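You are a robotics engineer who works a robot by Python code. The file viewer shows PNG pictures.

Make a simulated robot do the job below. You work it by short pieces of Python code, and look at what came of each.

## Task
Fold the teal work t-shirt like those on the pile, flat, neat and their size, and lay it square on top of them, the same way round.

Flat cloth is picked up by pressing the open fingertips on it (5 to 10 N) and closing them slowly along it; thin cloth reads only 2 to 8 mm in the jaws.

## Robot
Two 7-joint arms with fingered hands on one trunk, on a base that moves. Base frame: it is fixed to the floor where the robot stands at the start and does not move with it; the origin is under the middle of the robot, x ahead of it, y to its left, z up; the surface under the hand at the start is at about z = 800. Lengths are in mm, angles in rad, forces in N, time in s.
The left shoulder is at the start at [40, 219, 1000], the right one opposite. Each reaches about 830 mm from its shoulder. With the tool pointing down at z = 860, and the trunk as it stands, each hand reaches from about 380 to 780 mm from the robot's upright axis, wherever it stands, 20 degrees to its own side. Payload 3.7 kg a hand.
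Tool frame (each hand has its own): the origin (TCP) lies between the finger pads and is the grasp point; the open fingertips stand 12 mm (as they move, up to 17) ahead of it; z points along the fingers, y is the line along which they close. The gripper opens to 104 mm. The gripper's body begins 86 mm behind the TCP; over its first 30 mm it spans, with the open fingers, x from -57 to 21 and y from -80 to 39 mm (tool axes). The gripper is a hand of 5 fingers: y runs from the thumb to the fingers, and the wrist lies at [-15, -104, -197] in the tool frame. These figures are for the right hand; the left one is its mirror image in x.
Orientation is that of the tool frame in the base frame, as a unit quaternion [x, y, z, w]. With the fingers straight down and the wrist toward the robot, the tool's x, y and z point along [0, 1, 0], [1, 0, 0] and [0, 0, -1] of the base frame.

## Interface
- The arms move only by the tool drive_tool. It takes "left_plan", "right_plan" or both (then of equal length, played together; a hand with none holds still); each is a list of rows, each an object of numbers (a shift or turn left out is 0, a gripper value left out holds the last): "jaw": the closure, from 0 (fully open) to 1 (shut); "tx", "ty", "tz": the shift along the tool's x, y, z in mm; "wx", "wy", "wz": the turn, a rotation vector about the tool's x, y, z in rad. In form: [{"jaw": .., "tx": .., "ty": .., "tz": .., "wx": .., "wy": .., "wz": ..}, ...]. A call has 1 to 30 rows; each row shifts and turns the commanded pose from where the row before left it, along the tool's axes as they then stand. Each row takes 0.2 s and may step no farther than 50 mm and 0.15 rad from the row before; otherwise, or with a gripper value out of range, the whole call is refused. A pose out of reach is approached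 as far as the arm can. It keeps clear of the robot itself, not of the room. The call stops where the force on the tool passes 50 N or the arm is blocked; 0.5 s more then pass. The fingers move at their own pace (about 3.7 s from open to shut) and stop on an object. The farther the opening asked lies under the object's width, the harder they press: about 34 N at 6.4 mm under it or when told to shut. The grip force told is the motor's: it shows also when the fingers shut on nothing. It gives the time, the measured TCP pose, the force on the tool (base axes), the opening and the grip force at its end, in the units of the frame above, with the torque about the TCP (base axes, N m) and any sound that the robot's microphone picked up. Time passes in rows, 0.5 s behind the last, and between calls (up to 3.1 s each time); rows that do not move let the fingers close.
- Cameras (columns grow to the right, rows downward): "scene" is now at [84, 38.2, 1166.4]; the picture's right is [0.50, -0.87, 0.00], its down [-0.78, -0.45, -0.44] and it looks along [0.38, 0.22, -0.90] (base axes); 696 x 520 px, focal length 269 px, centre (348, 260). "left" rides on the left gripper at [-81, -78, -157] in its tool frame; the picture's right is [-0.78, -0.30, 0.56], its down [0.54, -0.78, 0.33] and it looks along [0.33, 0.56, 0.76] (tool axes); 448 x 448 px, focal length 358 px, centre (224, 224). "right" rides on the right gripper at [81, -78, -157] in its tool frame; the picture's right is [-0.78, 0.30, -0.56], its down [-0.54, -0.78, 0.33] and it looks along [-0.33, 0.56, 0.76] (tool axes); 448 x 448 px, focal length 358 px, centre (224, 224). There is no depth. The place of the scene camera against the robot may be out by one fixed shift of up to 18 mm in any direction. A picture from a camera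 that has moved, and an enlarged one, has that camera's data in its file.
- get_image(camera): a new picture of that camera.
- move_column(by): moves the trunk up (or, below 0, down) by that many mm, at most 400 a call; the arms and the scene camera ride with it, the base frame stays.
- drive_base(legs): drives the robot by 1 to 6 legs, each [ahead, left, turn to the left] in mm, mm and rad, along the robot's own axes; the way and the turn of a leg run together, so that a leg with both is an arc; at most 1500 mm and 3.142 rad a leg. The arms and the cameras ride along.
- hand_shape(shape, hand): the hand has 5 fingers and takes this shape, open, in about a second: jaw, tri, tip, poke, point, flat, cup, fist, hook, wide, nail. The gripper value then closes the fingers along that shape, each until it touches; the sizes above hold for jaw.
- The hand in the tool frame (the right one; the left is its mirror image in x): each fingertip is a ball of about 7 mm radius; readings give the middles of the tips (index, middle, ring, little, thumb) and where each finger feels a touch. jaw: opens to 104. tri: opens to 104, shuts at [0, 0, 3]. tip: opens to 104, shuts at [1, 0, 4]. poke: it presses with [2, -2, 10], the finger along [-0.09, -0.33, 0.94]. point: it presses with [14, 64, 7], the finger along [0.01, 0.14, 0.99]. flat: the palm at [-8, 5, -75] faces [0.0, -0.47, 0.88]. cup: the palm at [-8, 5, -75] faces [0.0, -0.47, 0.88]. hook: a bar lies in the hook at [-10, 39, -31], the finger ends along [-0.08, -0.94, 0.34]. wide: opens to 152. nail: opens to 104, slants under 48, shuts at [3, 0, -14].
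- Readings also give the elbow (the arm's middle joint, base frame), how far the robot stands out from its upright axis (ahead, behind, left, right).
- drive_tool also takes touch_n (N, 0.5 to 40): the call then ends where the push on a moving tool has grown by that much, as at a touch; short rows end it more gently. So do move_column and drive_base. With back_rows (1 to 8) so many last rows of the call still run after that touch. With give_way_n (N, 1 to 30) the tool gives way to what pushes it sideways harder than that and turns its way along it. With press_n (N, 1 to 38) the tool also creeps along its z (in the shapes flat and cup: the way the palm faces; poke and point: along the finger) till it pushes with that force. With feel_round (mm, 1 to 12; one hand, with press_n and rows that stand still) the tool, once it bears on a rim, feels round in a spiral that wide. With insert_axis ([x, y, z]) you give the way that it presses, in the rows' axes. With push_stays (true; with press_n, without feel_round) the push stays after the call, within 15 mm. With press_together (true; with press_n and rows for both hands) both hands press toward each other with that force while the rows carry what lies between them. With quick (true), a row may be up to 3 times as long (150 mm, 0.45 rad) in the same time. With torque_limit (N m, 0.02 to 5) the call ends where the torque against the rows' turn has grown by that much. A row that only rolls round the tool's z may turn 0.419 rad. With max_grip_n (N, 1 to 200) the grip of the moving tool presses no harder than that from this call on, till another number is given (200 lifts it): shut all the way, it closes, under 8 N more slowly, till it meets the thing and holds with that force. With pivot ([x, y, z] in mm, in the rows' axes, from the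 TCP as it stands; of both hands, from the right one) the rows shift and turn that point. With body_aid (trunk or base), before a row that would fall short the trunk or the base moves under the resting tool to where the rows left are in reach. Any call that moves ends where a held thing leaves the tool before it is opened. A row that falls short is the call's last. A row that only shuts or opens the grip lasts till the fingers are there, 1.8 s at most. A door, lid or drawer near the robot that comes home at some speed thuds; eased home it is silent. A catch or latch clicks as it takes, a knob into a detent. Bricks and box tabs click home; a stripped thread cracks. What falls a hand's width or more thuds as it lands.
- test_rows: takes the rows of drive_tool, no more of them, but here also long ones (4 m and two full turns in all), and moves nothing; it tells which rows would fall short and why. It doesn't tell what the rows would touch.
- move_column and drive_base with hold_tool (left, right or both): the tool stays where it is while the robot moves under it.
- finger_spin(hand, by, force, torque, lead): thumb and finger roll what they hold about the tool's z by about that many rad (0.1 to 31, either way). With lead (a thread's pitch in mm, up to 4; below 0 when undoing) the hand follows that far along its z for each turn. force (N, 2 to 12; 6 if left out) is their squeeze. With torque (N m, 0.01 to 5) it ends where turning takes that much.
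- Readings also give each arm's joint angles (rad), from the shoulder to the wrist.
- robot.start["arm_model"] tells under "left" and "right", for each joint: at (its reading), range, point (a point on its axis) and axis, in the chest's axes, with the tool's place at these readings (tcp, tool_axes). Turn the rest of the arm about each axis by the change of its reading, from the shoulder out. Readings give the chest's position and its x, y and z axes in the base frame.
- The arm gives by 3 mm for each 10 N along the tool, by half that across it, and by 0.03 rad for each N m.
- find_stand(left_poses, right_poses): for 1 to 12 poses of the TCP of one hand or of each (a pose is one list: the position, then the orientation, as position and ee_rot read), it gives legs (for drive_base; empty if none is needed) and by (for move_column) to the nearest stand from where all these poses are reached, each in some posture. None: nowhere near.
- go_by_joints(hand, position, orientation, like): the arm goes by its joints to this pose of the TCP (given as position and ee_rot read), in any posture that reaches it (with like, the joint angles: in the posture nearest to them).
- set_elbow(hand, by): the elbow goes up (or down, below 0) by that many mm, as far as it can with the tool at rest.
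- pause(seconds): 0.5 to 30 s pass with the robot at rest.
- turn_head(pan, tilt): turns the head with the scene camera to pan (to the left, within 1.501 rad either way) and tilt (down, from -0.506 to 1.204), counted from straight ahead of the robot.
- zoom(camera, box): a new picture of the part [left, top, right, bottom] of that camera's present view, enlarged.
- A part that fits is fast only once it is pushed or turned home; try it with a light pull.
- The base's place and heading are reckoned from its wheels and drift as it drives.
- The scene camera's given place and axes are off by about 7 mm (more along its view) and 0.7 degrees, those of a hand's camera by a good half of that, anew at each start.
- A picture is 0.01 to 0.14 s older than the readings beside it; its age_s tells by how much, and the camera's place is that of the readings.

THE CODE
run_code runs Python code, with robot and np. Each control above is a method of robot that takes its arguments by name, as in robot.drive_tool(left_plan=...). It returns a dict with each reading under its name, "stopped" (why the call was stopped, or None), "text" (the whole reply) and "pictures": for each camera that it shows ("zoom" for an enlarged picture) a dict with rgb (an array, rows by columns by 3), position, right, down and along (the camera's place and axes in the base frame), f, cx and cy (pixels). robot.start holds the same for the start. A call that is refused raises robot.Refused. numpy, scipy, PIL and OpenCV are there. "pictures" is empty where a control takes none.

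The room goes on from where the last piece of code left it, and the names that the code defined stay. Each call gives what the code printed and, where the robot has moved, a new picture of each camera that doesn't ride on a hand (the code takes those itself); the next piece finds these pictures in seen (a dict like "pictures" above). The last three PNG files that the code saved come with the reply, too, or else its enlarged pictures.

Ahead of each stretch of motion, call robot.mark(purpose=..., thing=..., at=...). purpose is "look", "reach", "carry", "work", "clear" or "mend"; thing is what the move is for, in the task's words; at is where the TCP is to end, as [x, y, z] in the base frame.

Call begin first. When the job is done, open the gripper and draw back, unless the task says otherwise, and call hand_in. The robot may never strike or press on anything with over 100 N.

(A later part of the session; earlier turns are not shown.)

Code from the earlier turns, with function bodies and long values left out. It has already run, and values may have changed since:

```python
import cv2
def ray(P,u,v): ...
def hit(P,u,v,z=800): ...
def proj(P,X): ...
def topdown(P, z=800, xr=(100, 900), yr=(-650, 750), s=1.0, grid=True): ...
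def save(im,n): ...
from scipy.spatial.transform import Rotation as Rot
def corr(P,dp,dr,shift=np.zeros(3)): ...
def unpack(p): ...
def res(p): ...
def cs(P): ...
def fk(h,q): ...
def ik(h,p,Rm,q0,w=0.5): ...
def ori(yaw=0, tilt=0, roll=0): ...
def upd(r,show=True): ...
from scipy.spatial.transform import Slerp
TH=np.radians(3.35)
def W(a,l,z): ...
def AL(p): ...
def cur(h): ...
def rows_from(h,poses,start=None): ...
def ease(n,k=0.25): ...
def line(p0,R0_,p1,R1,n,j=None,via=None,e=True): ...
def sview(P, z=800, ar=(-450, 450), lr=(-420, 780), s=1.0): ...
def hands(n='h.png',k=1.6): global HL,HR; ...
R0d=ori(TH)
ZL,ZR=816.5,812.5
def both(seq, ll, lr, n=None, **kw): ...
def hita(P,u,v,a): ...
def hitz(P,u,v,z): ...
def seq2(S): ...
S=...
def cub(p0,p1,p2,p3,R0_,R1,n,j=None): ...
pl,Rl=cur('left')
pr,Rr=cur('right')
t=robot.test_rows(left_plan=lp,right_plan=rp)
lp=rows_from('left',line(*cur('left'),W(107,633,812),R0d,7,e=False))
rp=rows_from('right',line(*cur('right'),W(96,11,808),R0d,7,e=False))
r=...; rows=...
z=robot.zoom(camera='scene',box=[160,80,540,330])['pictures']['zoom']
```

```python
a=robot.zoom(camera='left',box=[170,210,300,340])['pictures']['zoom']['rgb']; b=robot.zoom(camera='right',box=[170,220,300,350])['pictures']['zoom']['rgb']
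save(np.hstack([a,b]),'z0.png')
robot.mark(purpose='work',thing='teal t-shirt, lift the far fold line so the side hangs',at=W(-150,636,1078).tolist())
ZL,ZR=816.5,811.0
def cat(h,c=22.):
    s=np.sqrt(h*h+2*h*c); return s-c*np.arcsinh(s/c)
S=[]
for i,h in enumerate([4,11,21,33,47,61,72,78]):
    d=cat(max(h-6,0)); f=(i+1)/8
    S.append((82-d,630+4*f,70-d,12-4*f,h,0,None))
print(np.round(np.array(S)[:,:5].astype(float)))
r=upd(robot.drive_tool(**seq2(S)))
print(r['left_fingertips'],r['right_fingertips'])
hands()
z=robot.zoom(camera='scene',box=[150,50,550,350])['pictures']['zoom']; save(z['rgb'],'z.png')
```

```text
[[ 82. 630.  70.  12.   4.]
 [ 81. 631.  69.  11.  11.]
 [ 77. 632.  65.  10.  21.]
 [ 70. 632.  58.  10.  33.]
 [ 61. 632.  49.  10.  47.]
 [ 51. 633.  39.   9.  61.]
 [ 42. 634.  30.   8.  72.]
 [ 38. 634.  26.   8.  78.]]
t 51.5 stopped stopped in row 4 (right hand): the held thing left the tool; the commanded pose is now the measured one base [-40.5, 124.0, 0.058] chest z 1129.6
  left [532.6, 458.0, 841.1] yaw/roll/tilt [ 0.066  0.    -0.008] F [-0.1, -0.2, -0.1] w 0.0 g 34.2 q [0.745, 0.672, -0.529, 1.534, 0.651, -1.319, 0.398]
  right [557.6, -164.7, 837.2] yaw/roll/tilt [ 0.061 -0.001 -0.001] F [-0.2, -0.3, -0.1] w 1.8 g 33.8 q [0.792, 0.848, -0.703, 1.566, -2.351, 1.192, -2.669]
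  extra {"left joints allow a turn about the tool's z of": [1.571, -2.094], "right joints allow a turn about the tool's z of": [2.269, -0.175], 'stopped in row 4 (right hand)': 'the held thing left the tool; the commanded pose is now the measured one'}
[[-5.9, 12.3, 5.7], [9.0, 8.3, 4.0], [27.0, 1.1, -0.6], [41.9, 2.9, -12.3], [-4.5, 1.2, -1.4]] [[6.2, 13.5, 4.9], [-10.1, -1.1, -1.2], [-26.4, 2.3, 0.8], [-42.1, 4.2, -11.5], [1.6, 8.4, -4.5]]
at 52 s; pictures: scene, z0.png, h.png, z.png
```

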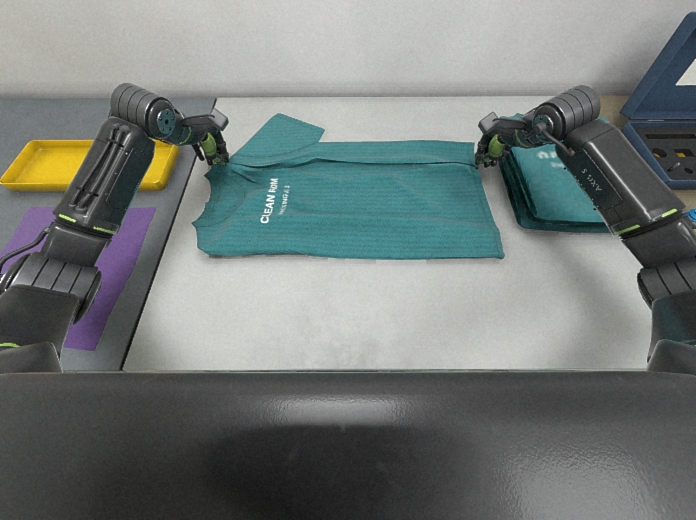

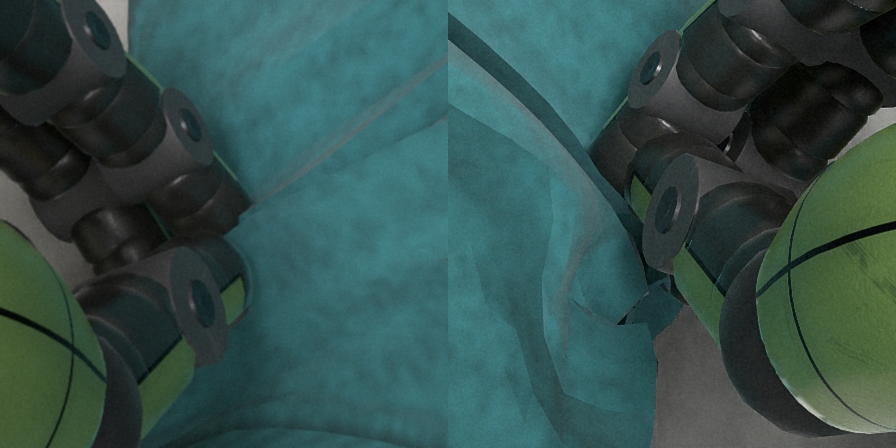

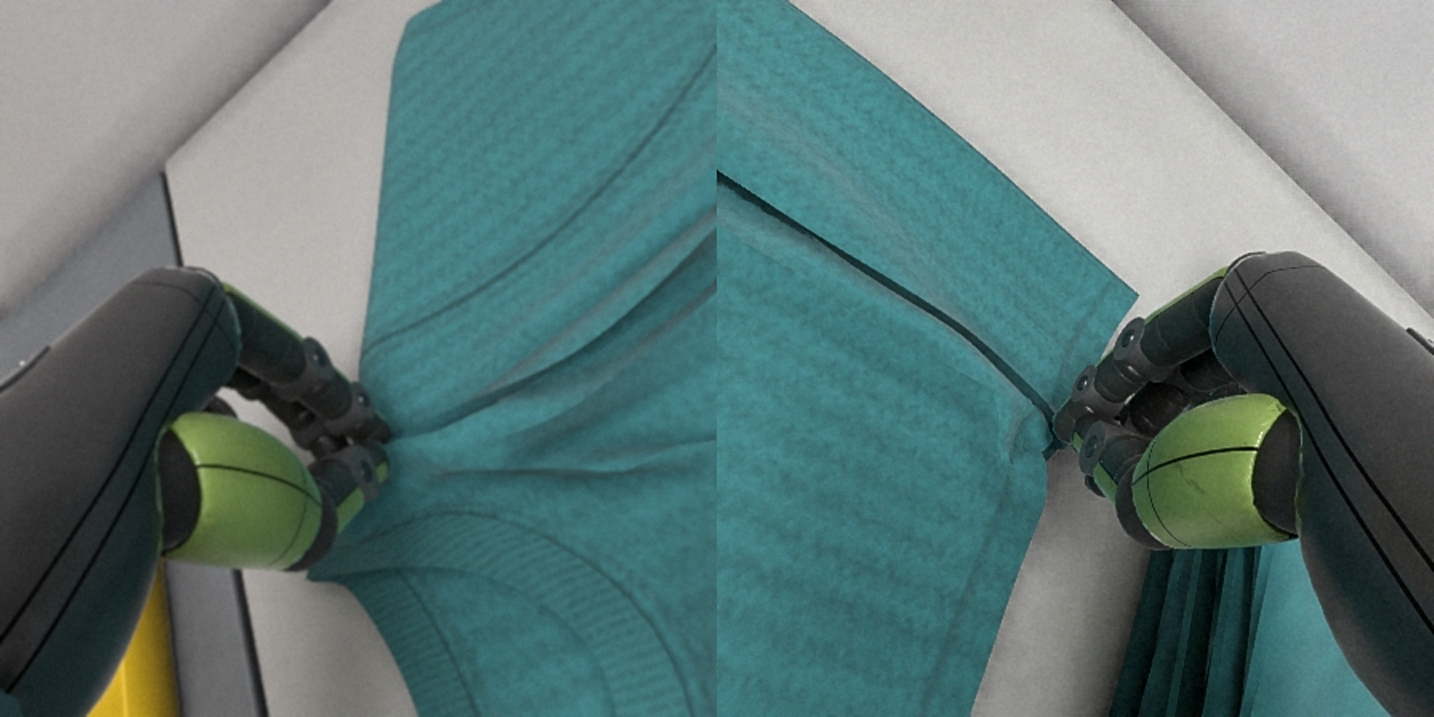

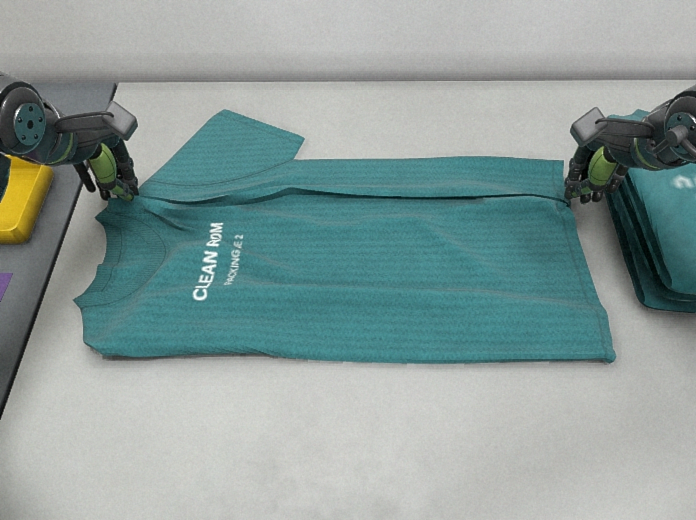

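```python
b=robot.zoom(camera='right',box=[130,170,290,330])['pictures']['zoom']
save(cv2.resize(b['rgb'],None,fx=2,fy=2,interpolation=cv2.INTER_CUBIC),'z0.png')
z=robot.zoom(camera='scene',box=[410,120,526,207])['pictures']['zoom']; save(z['rgb'],'z.png')
save(np.hstack([sview(HR,z=804,ar=(-20,220),lr=(-60,160),s=3),sview(cs(z),z=804,ar=(-20,220),lr=(-60,160),s=3)]),'t0.png')
```

```text
at 52 s; pictures: z0.png, z.png, t0.png
```

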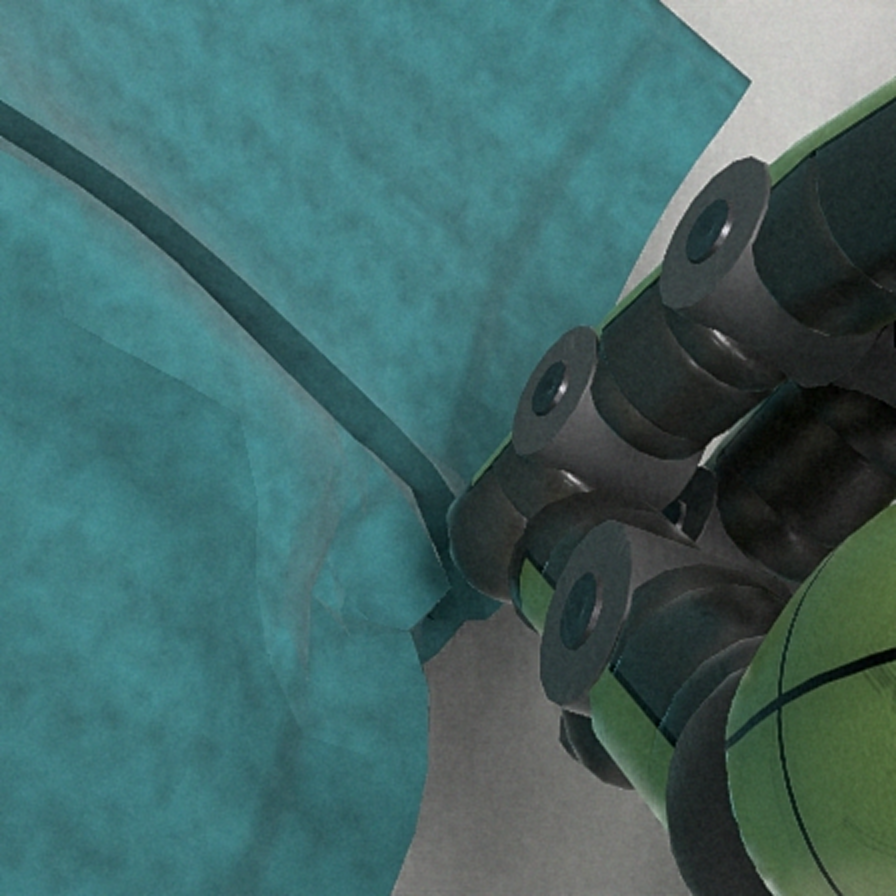

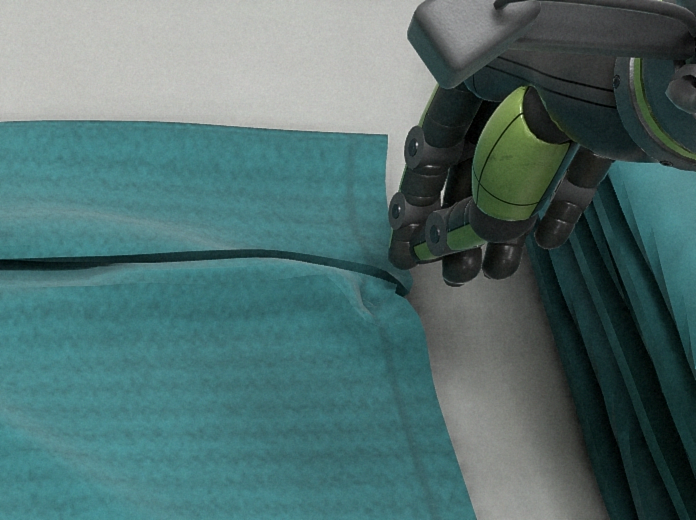

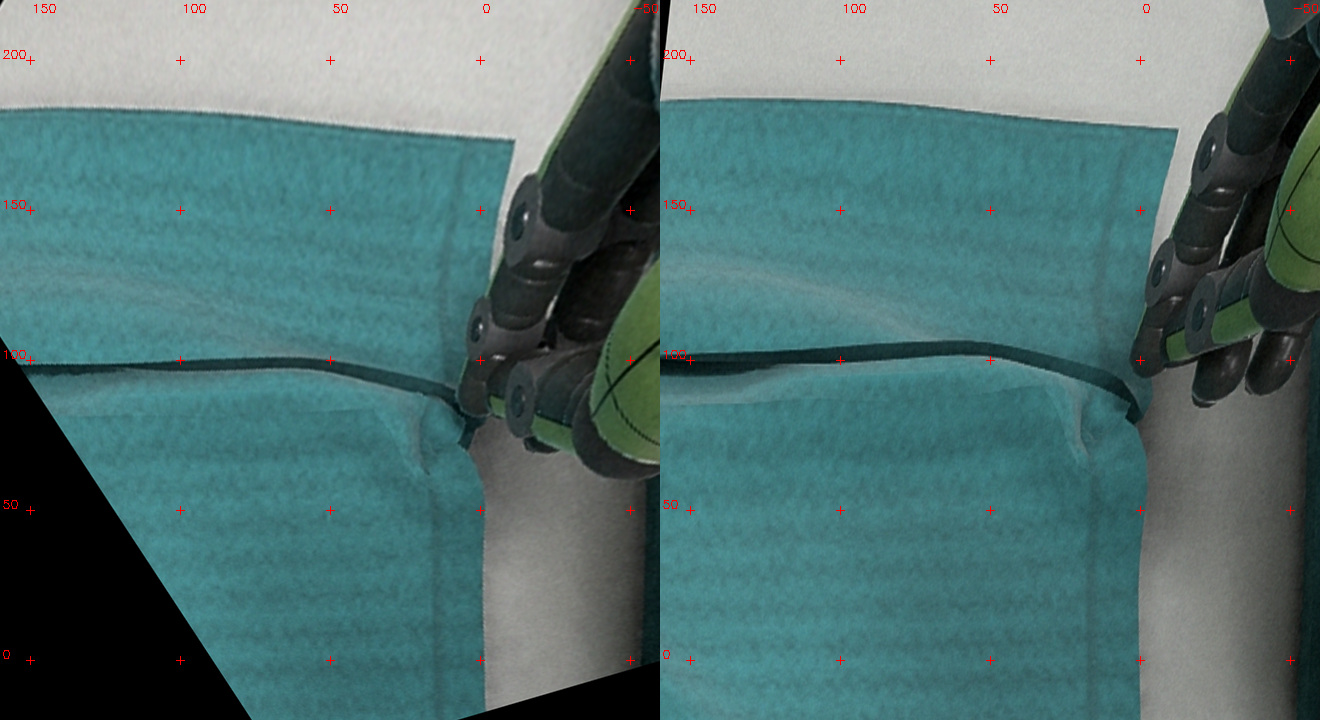

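```python
robot.mark(purpose='mend',thing='teal t-shirt, grip the far fold line at the hem again',at=W(88,38,811).tolist())
pr,Rr=cur('right')
rp=rows_from('right',line(pr,Rr,W(88,38,828),R0d,7,0.68,via=W(80,26,838)))
r=upd(robot.drive_tool(right_plan=rp))
rp=rows_from('right',line(*cur('right'),W(88,38,808),R0d,5,e=False))
r=upd(robot.drive_tool(right_plan=rp,touch_n=2.5))
print(r['right_fingertips'],AL(cur('right')[0]))
hands()
```

```text
t 53.5 stopped None base [-40.5, 124.0, 0.058] chest z 1129.5
  left [533.2, 458.3, 840.7] yaw/roll/tilt [ 0.066  0.    -0.008] F [0.1, 0.0, -0.1] w 0.0 g 34.7 q [0.747, 0.672, -0.531, 1.534, 0.651, -1.319, 0.398]
  right [586.0, -135.2, 828.2] yaw/roll/tilt [ 0.061 -0.001 -0.004] F [-0.2, -0.2, -0.2] w 31.2 g 0.0 q [0.862, 0.73, -0.752, 1.443, -2.405, 1.185, -2.672]
  extra {"right joints allow a turn about the tool's z of": [1.92, -0.175]}
t 55.3 stopped stopped in row 5 (right hand): the force on the tool changed by as much as was asked; the commanded pose now lies on the row's line, as far along as the tool got base [-40.5, 124.0, 0.058] chest z 1129.5
  left [533.2, 458.2, 840.7] yaw/roll/tilt [ 0.064  0.    -0.008] F [0.1, 0.0, 0.1] w 0.0 g 33.6 q [0.747, 0.672, -0.531, 1.532, 0.651, -1.319, 0.398]
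  right [585.2, -135.3, 810.0] yaw/roll/tilt [ 0.061 -0.002  0.004] F [0.1, -0.1, 1.2] w 31.5 g 0.0 q [0.833, 0.728, -0.764, 1.429, -2.424, 1.134, -2.662]
  extra {"right joints allow a turn about the tool's z of": [1.92, -0.175], 'stopped in row 5 (right hand)': "the force on the tool changed by as much as was asked; the commanded pose now lies on the row's line, as far along as the tool got"}
[[5.6, 24.0, 4.1], [-11.0, 23.7, 4.5], [-28.2, 23.7, -0.4], [-42.8, 26.2, -12.6], [-0.2, -24.6, 3.3]] [87.773 38.036]
at 55 s; pictures: scene, h.png
```

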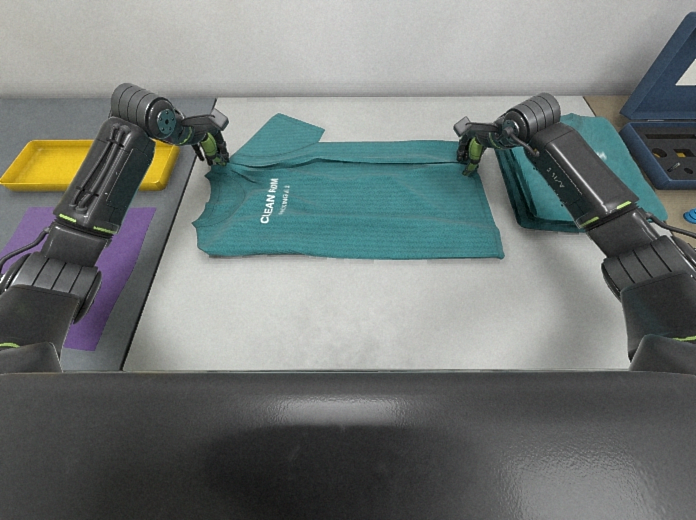

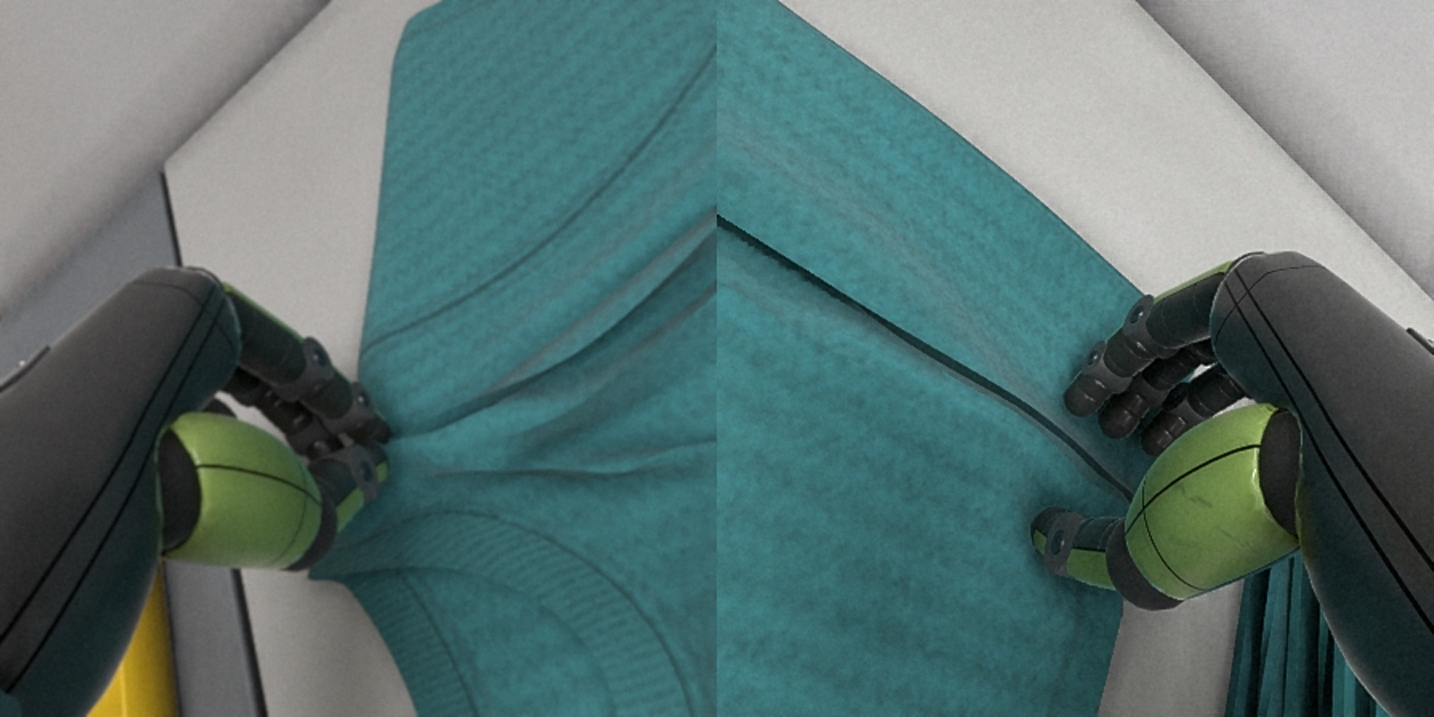

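```python
js=np.linspace(0.68,1.0,7)[1:]
rows=[{'tz':0.0} for _ in range(4)]+[{'jaw':float(j),'ty':-1.5} for j in js]+[{'jaw':1.0}]*3
r=upd(robot.drive_tool(right_plan=rows,press_n=7))
print(r['right_fingertips'],AL(cur('right')[0]))
hands()
b=robot.zoom(camera='right',box=[150,200,310,360])['pictures']['zoom']
save(cv2.resize(b['rgb'],None,fx=1.6,fy=1.6,interpolation=cv2.INTER_CUBIC),'z0.png')
```

```text
t 58.4 stopped None base [-40.5, 124.0, 0.058] chest z 1129.5
  left [532.7, 458.7, 840.8] yaw/roll/tilt [ 0.066  0.    -0.008] F [0.1, -0.2, 0.1] w 0.0 g 34.3 q [0.749, 0.67, -0.531, 1.529, 0.651, -1.319, 0.396]
  right [577.7, -134.7, 809.2] yaw/roll/tilt [0.057 0.004 0.01 ] F [0.1, 0.2, 8.3] w 4.5 g 34.0 q [0.81, 0.747, -0.763, 1.466, -2.429, 1.129, -2.635]
  extra {'left_mean force': [0.07, -0.21, 0.08], 'right_mean force': [0.3, -0.37, 8.46], "right joints allow a turn about the tool's z of": [1.92, -0.175]}
[[5.8, 11.1, 3.9], [-11.2, 10.1, 3.7], [-28.3, 3.0, 0.0], [-43.5, 6.5, -12.1], [2.2, -4.5, 0.3]] [80.321 39.073]
at 58 s; pictures: scene, h.png, z0.png
```

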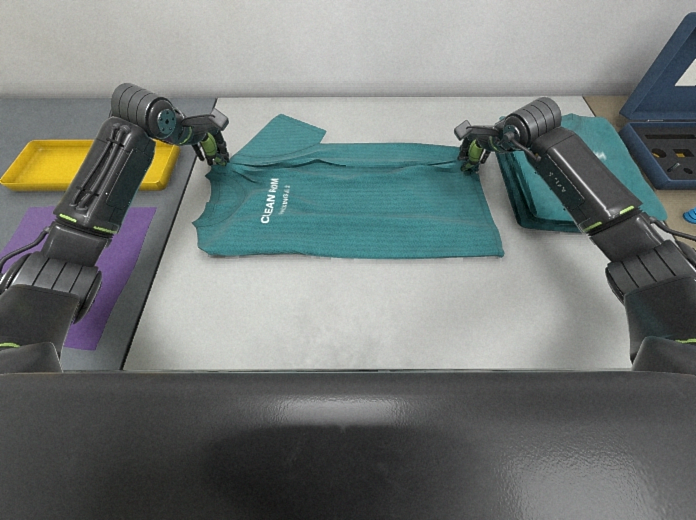

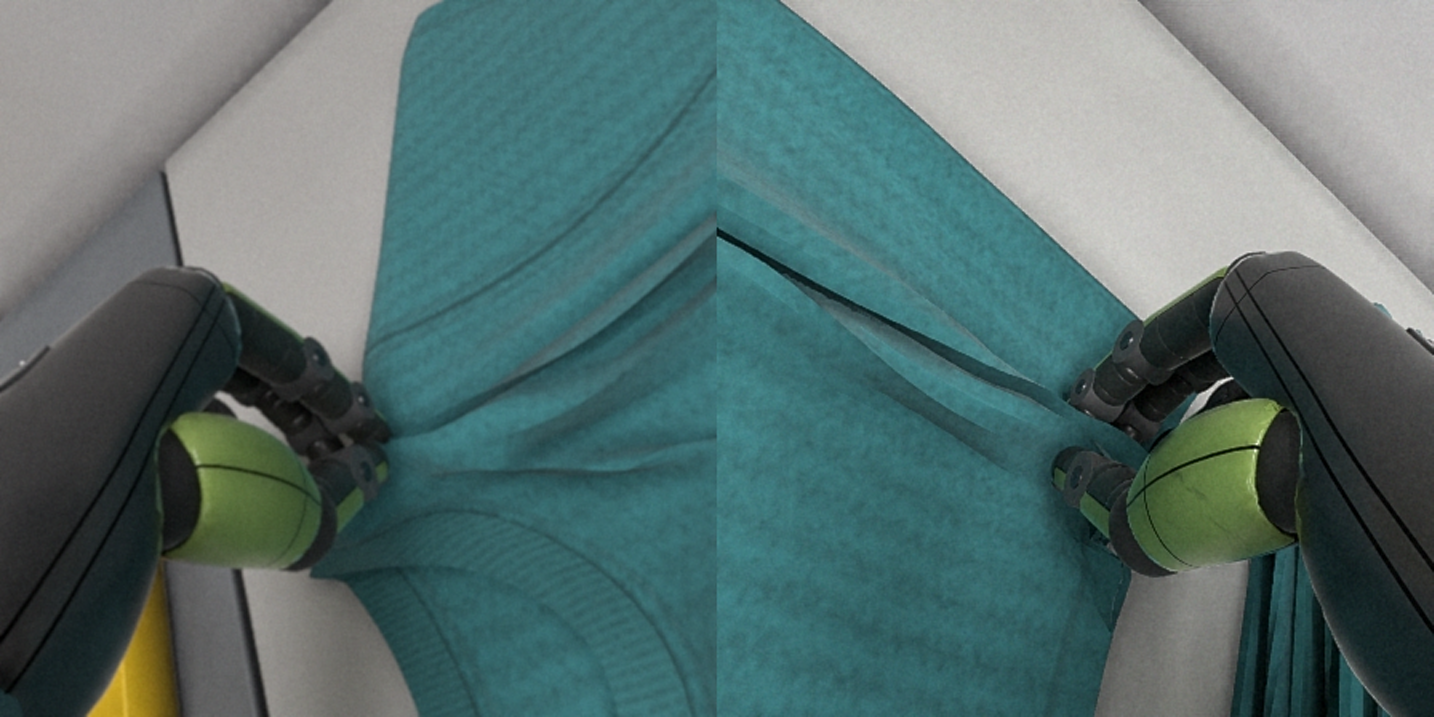

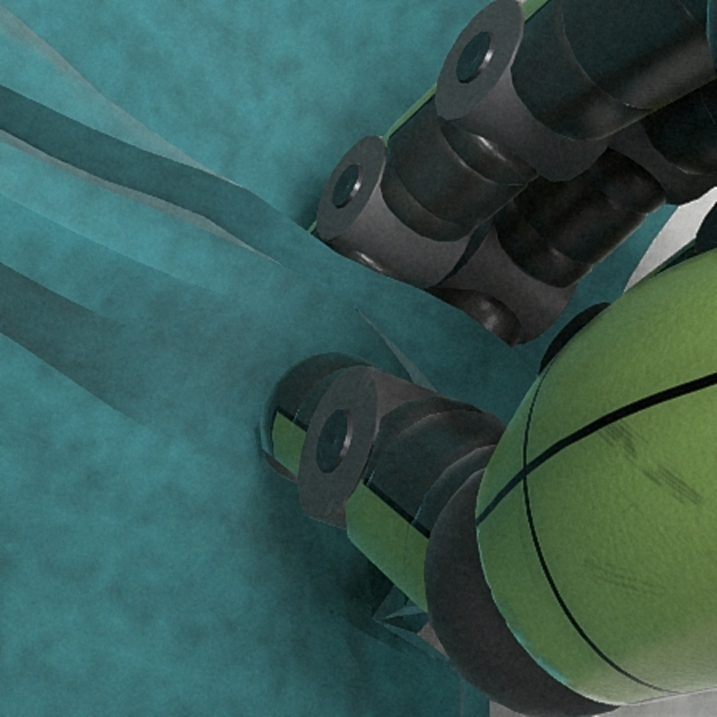

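```python
robot.mark(purpose='work',thing='teal t-shirt, lift the far fold line so the side hangs',at=W(-150,640,1078).tolist())
def seq3(S):
    # S: list of (aL,lL,hL,aR,lR,hR,tilt,jaw)
    lp=rows_from('left',[(W(aL,lL,ZL+hL),ori(TH,t),j) for aL,lL,hL,aR,lR,hR,t,j in S])
    rp=rows_from('right',[(W(aR,lR,ZR+hR),ori(TH,t),j) for aL,lL,hL,aR,lR,hR,t,j in S])
    return dict(left_plan=lp,right_plan=rp)
S=[]
hR=[3,10,20,32,46,62,80,98,114,128,138,144]; hL=[25,27,32,41,53,68,86,104,121,136,147,154]
for i in range(12):
    f=min(1,(i+1)/10)
    S.append((min(70,82-cat(hL[i]-6)),633+5*f,hL[i],70+10*max(0,1-(i+1)/4)-cat(max(hR[i]-6,0)),39-15*f,hR[i],0,None))
print(np.round(np.array(S)[:,:6].astype(float)))
r=upd(robot.drive_tool(**seq3(S)))
print(r['left_fingertips'],r['right_fingertips'])
hands()
z=robot.zoom(camera='scene',box=[120,30,560,360])['pictures']['zoom']; save(z['rgb'],'z.png')
```

```text
[[ 70. 634.  25.  78.  38.   3.]
 [ 70. 634.  27.  74.  36.  10.]
 [ 70. 634.  32.  68.  34.  20.]
 [ 65. 635.  41.  58.  33.  32.]
 [ 56. 636.  53.  49.  32.  46.]
 [ 45. 636.  68.  38.  30.  62.]
 [ 31. 636.  86.  24.  28.  80.]
 [ 16. 637. 104.   9.  27.  98.]
 [  2. 638. 121.  -4.  26. 114.]
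 [-11. 638. 136. -16.  24. 128.]
 [-20. 638. 147. -24.  24. 138.]
 [-26. 638. 154. -30.  24. 144.]]
t 61.3 stopped None base [-40.5, 124.0, 0.058] chest z 1129.7
  left [436.3, 456.6, 970.6] yaw/roll/tilt [ 0.057 -0.003 -0.   ] F [0.1, -1.0, -0.4] w 0.0 g 33.8 q [0.78, 0.873, -0.361, 1.988, 0.871, -1.695, 0.548]
  right [467.9, -156.8, 950.7] yaw/roll/tilt [ 0.054 -0.006 -0.006] F [-0.3, 0.9, -0.4] w 0.0 g 33.9 q [0.853, 1.065, -0.599, 2.002, -2.173, 1.494, -2.475]
  extra {"left joints allow a turn about the tool's z of": [3.316, -2.618], "right joints allow a turn about the tool's z of": [5.585, -0.349]}
[[-5.9, 12.3, 5.7], [11.4, 7.6, 4.3], [27.8, 0.0, 0.1], [43.7, 2.4, -12.3], [-3.4, 1.1, -0.8]] [[6.7, 10.7, 6.1], [-10.3, 7.3, 5.5], [-27.7, -1.6, 1.0], [-42.7, 1.0, -12.2], [3.1, -4.3, 0.2]]
at 62 s; pictures: scene, h.png, z.png
```

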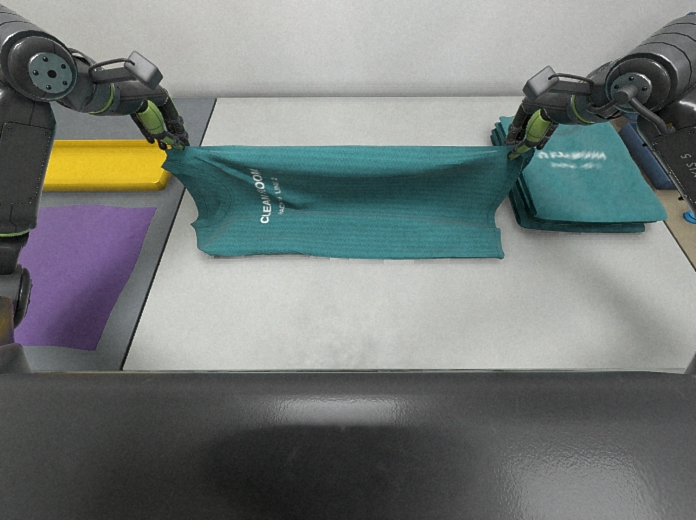

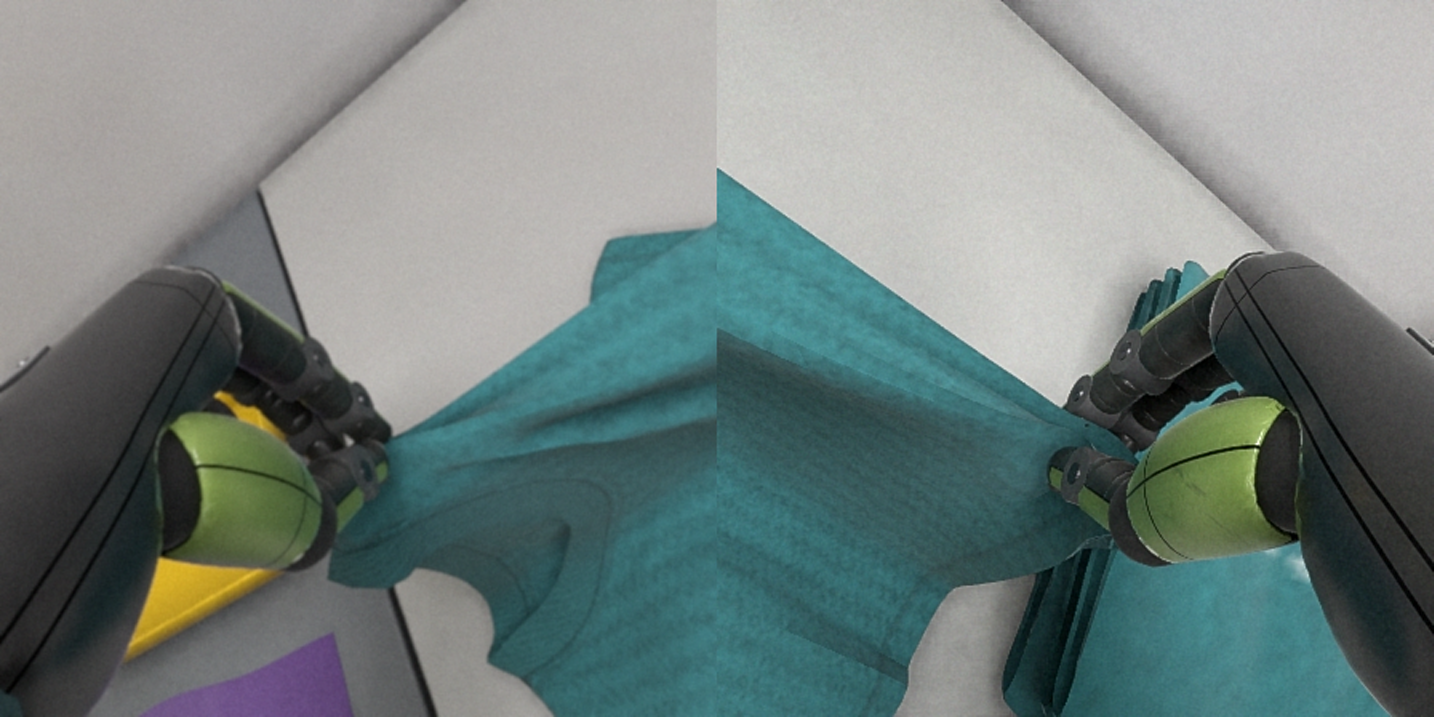

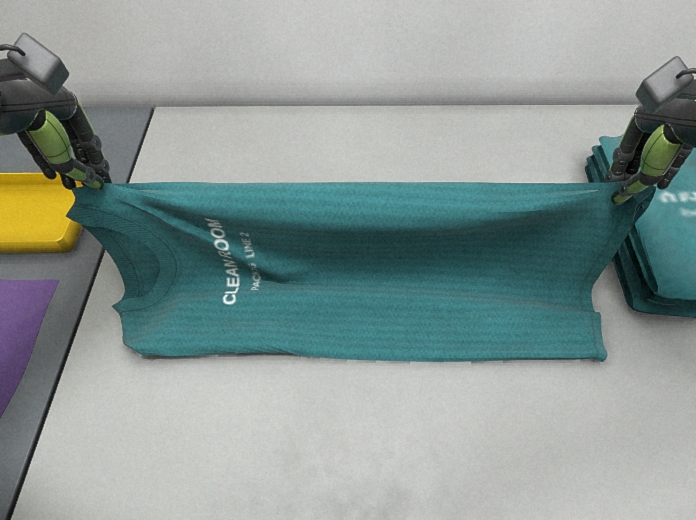

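```python
print('tip',hitz(HL,610/1.6,240/1.6,805))
S=[]
for aL,hL,aR,hR in [(-30,159,-34,149),(-39,170,-43,159),(-52,185,-56,173),(-66,201,-70,187),(-81,217,-85,201),(-96,231,-100,214),(-111,243,-114,224),(-125,252,-127,232),(-136,257,-137,236),(-142,259,-142,238)]:
    S.append((aL,638,hL,aR,24,hR,0.0,None))
t=robot.test_rows(**seq3(S)); print(t['text'])
if 'every row is in reach' in t['text']:
    r=upd(robot.drive_tool(**seq3(S)))
    hands()
    z=robot.zoom(camera='scene',box=[100,20,600,395])['pictures']['zoom']; save(z['rgb'],'z.png')
```

```text
tip [ 97. 515. 805.]
every row is in reach
left fingertips at the last pose, as now bent (base frame): [[335.0, 444.0, 1070.0], [329.0, 461.0, 1072.0], [320.0, 477.0, 1076.0], [321.0, 492.0, 1088.0], [323.0, 445.0, 1077.0]]
right fingertips at the last pose, as now bent (base frame): [[368.0, -156.0, 1043.0], [364.0, -174.0, 1044.0], [358.0, -191.0, 1048.0], [361.0, -206.0, 1061.0], [353.0, -161.0, 1048.0]]
t 64.3 stopped None base [-40.5, 124.0, 0.058] chest z 1129.6
  left [320.4, 449.9, 1075.3] yaw/roll/tilt [ 0.057 -0.002  0.004] F [0.1, -1.0, -0.2] w 0.0 g 34.0 q [1.124, 1.244, -0.449, 2.276, 1.381, -1.789, 0.829]
  right [357.3, -162.7, 1049.2] yaw/roll/tilt [0.062 0.003 0.   ] F [0.0, 0.9, -0.3] w 0.0 g 33.9 q [0.948, 1.316, -0.377, 2.309, -1.792, 1.682, -2.33]
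  extra {"left joints allow a turn about the tool's z of": [3.665, -2.269], "right joints allow a turn about the tool's z of": [5.411, -0.524]}
at 66 s; pictures: scene, h.png, z.png
```

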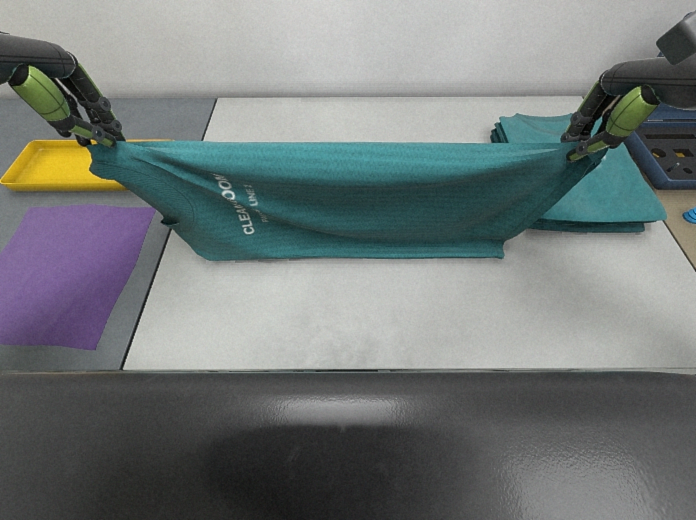

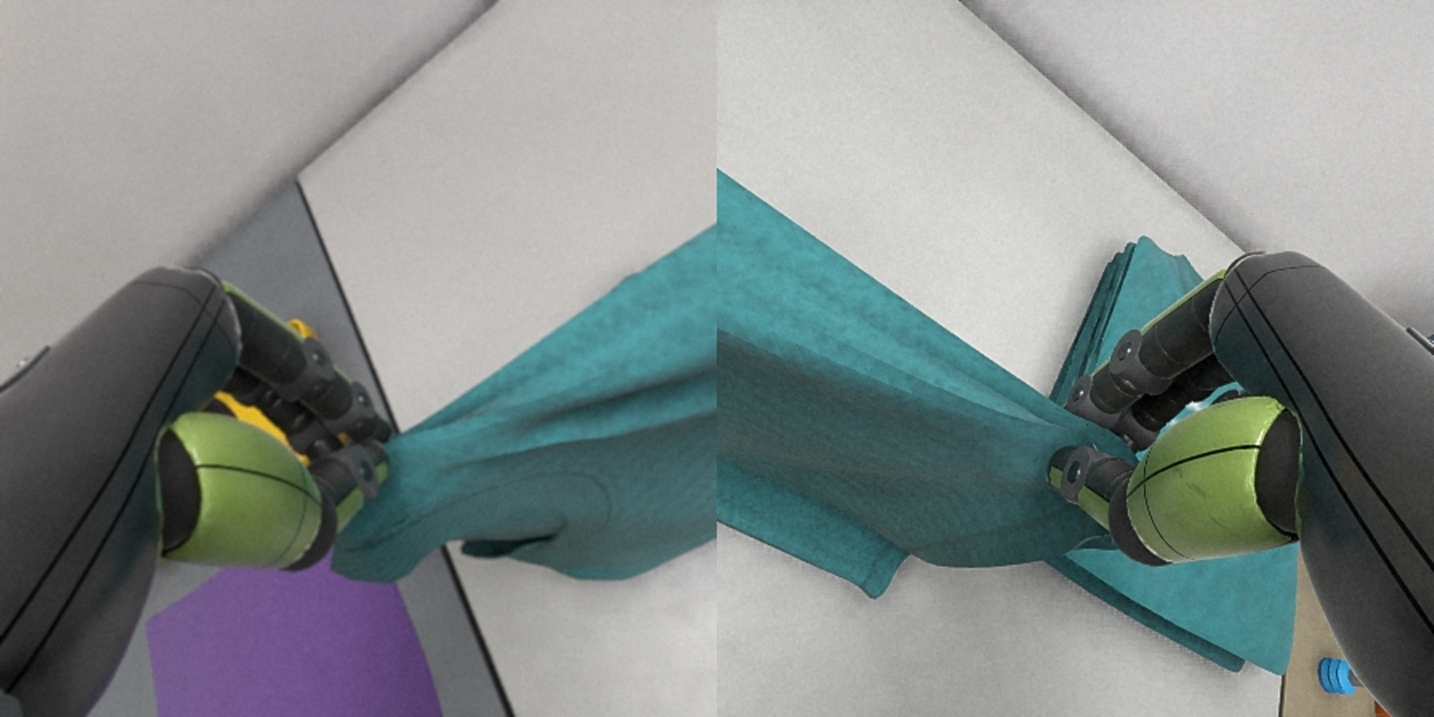

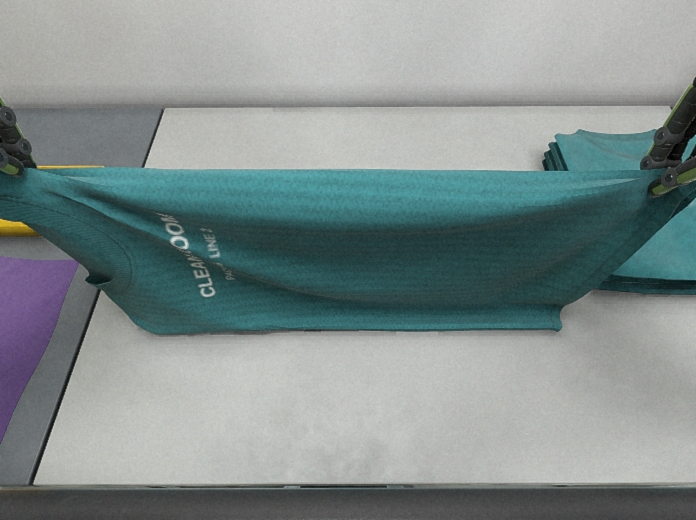

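```python
robot.mark(purpose='work',thing='teal t-shirt, lay the far side under',at=W(86,638,824).tolist())
P=[(-146,264),(-146,268),(-139,263),(-126,248),(-110,228),(-93,207),(-76,186),(-59,166),(-42,146),(-26,128),(-10,111),(5,96),(20,83),(34,70),(47,58),(59,46),(69,35),(77,25),(83,17),(86,11),(87,8)]
S=[]
for a,h in P:
    dh=-20*min(1,max(0,(h-100)/140))
    S.append((a,638,h,a-3,24,h+dh,-0.12*max(0,1-h/100),None))
t=robot.test_rows(**seq3(S)); print(t['text'])
if 'every row is in reach' in t['text']:
    r=upd(robot.drive_tool(**seq3(S)))
    hands()
    z=robot.zoom(camera='scene',box=[160,80,540,330])['pictures']['zoom']
    save(sview(cs(z),z=804,ar=(-260,300),lr=(-100,780),s=1.5),'t0.png')
```

```text
every row is in reach
left fingertips at the last pose, as now bent (base frame): [[562.0, 459.0, 816.0], [556.0, 476.0, 819.0], [547.0, 492.0, 824.0], [550.0, 508.0, 836.0], [551.0, 461.0, 825.0]]
right fingertips at the last pose, as now bent (base frame): [[592.0, -143.0, 811.0], [588.0, -161.0, 813.0], [583.0, -179.0, 818.0], [587.0, -193.0, 830.0], [578.0, -148.0, 818.0]]
t 70.5 stopped None base [-40.5, 124.0, 0.058] chest z 1130.1
  left [549.8, 464.6, 824.4] yaw/roll/tilt [ 0.064  0.002 -0.109] F [-0.1, -1.0, 1.1] w 0.0 g 34.4 q [0.976, 0.724, -0.871, 1.326, 0.857, -1.218, 0.438]
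  right [582.0, -150.1, 818.9] yaw/roll/tilt [ 0.06  -0.004 -0.112] F [0.0, 0.8, 0.7] w 0.0 g 34.4 q [0.908, 0.714, -0.768, 1.337, -2.328, 1.244, -2.751]
  extra {"left joints allow a turn about the tool's z of": [1.222, -1.745], "right joints allow a turn about the tool's z of": [1.745, -0.175]}
at 71 s; pictures: scene, h.png, t0.png
```

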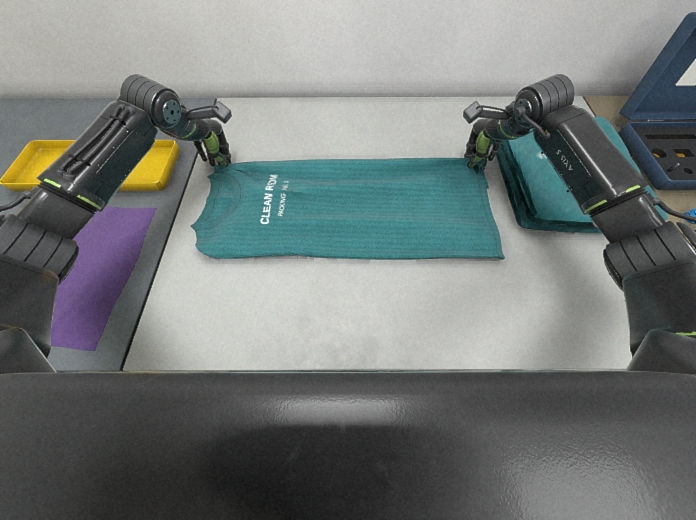

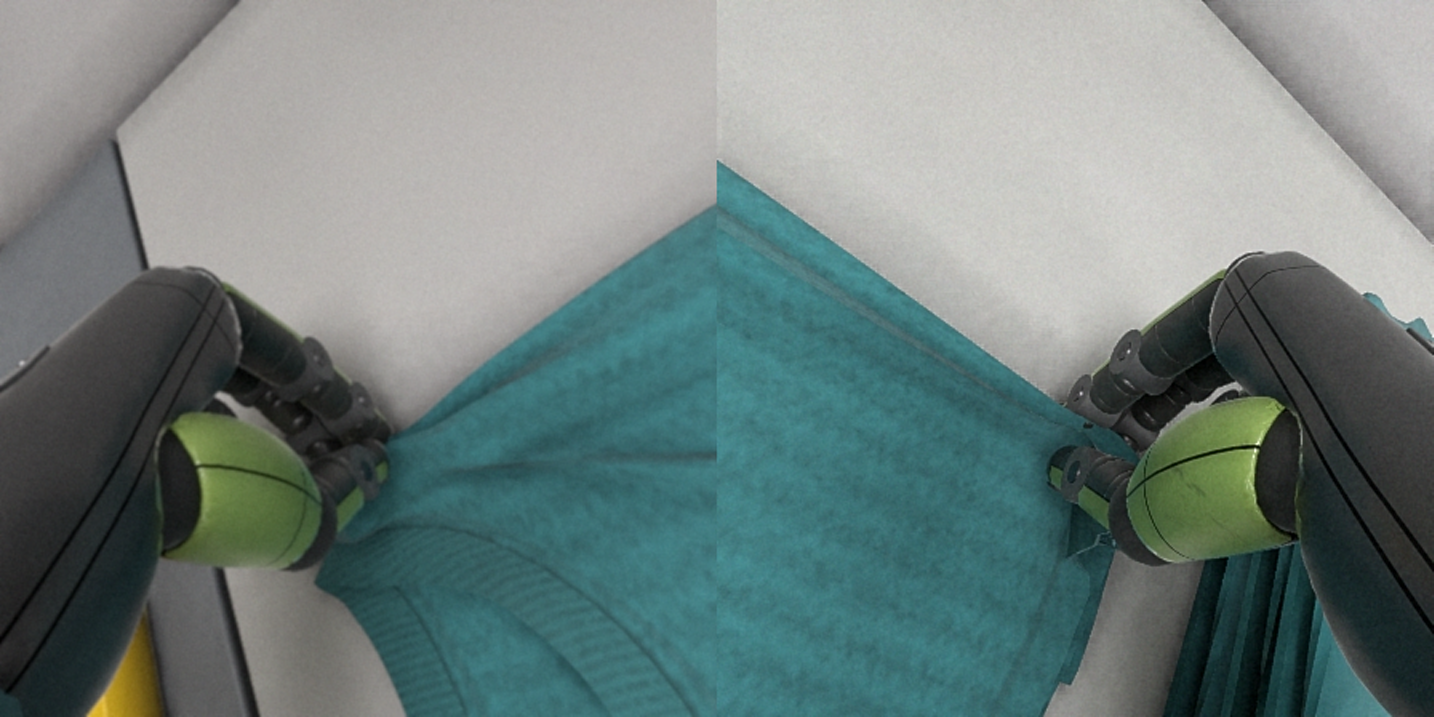

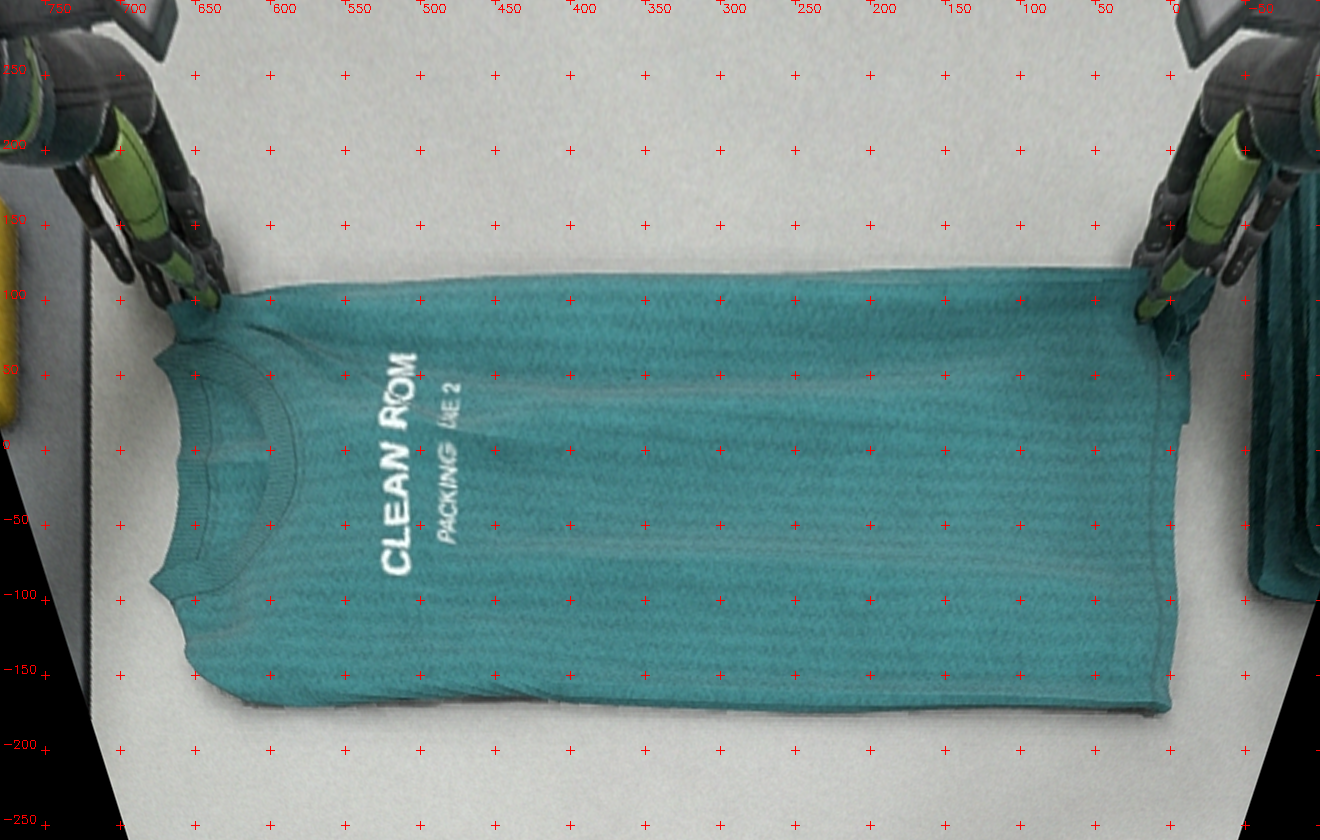

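```python
robot.mark(purpose='clear',thing='teal t-shirt, far fold',at=W(100,635,900).tolist())
S=[(87,636,7,84,26,7,-.12,None),(87,634,7,84,27,7,-.12,None)]
for i,j in enumerate([0.94,0.885,0.83,0.775,0.72,0.665]):
    d=3.0*(i+1); S.append((87+d,634,7+0.9*(i+1),84+d,27,7+0.9*(i+1),-.12,j))
for h,t,d in [(18,-.11,19),(28,-.09,19),(44,-.06,18),(62,-.03,16),(78,0,13),(88,0,10)]:
    S.append((87+d,634,h,84+d,27,h,t,0.62))
t=robot.test_rows(**seq3(S)); print(t['text'])
if 'every row is in reach' in t['text']:
    r=upd(robot.drive_tool(**seq3(S)))
    hands()
    z=robot.zoom(camera='scene',box=[160,80,540,330])['pictures']['zoom']; Z5=z
    save(sview(cs(z),z=810,ar=(-260,300),lr=(-100,780),s=1.5),'t0.png')
```

```text
every row is in reach
left fingertips at the last pose, as now bent (base frame): [[573.0, 455.0, 898.0], [567.0, 471.0, 900.0], [558.0, 488.0, 904.0], [559.0, 503.0, 916.0], [562.0, 456.0, 905.0]]
right fingertips at the last pose, as now bent (base frame): [[603.0, -139.0, 893.0], [599.0, -157.0, 894.0], [593.0, -175.0, 898.0], [596.0, -189.0, 911.0], [588.0, -144.0, 898.0]]
t 74.5 stopped None base [-40.5, 124.0, 0.058] chest z 1129.4
  left [559.8, 459.9, 903.8] yaw/roll/tilt [ 0.058  0.003 -0.011] F [0.0, 0.0, 0.2] w 39.0 g 0.1 q [1.059, 0.756, -0.819, 1.438, 0.852, -1.306, 0.464]
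  right [592.4, -146.4, 899.4] yaw/roll/tilt [ 0.059 -0.003 -0.006] F [0.2, -0.5, -0.1] w 39.0 g 0.1 q [0.993, 0.754, -0.726, 1.454, -2.323, 1.319, -2.712]
  extra {"left joints allow a turn about the tool's z of": [1.396, -1.92], "right joints allow a turn about the tool's z of": [1.92, -0.175]}
at 75 s; pictures: scene, h.png, t0.png
```

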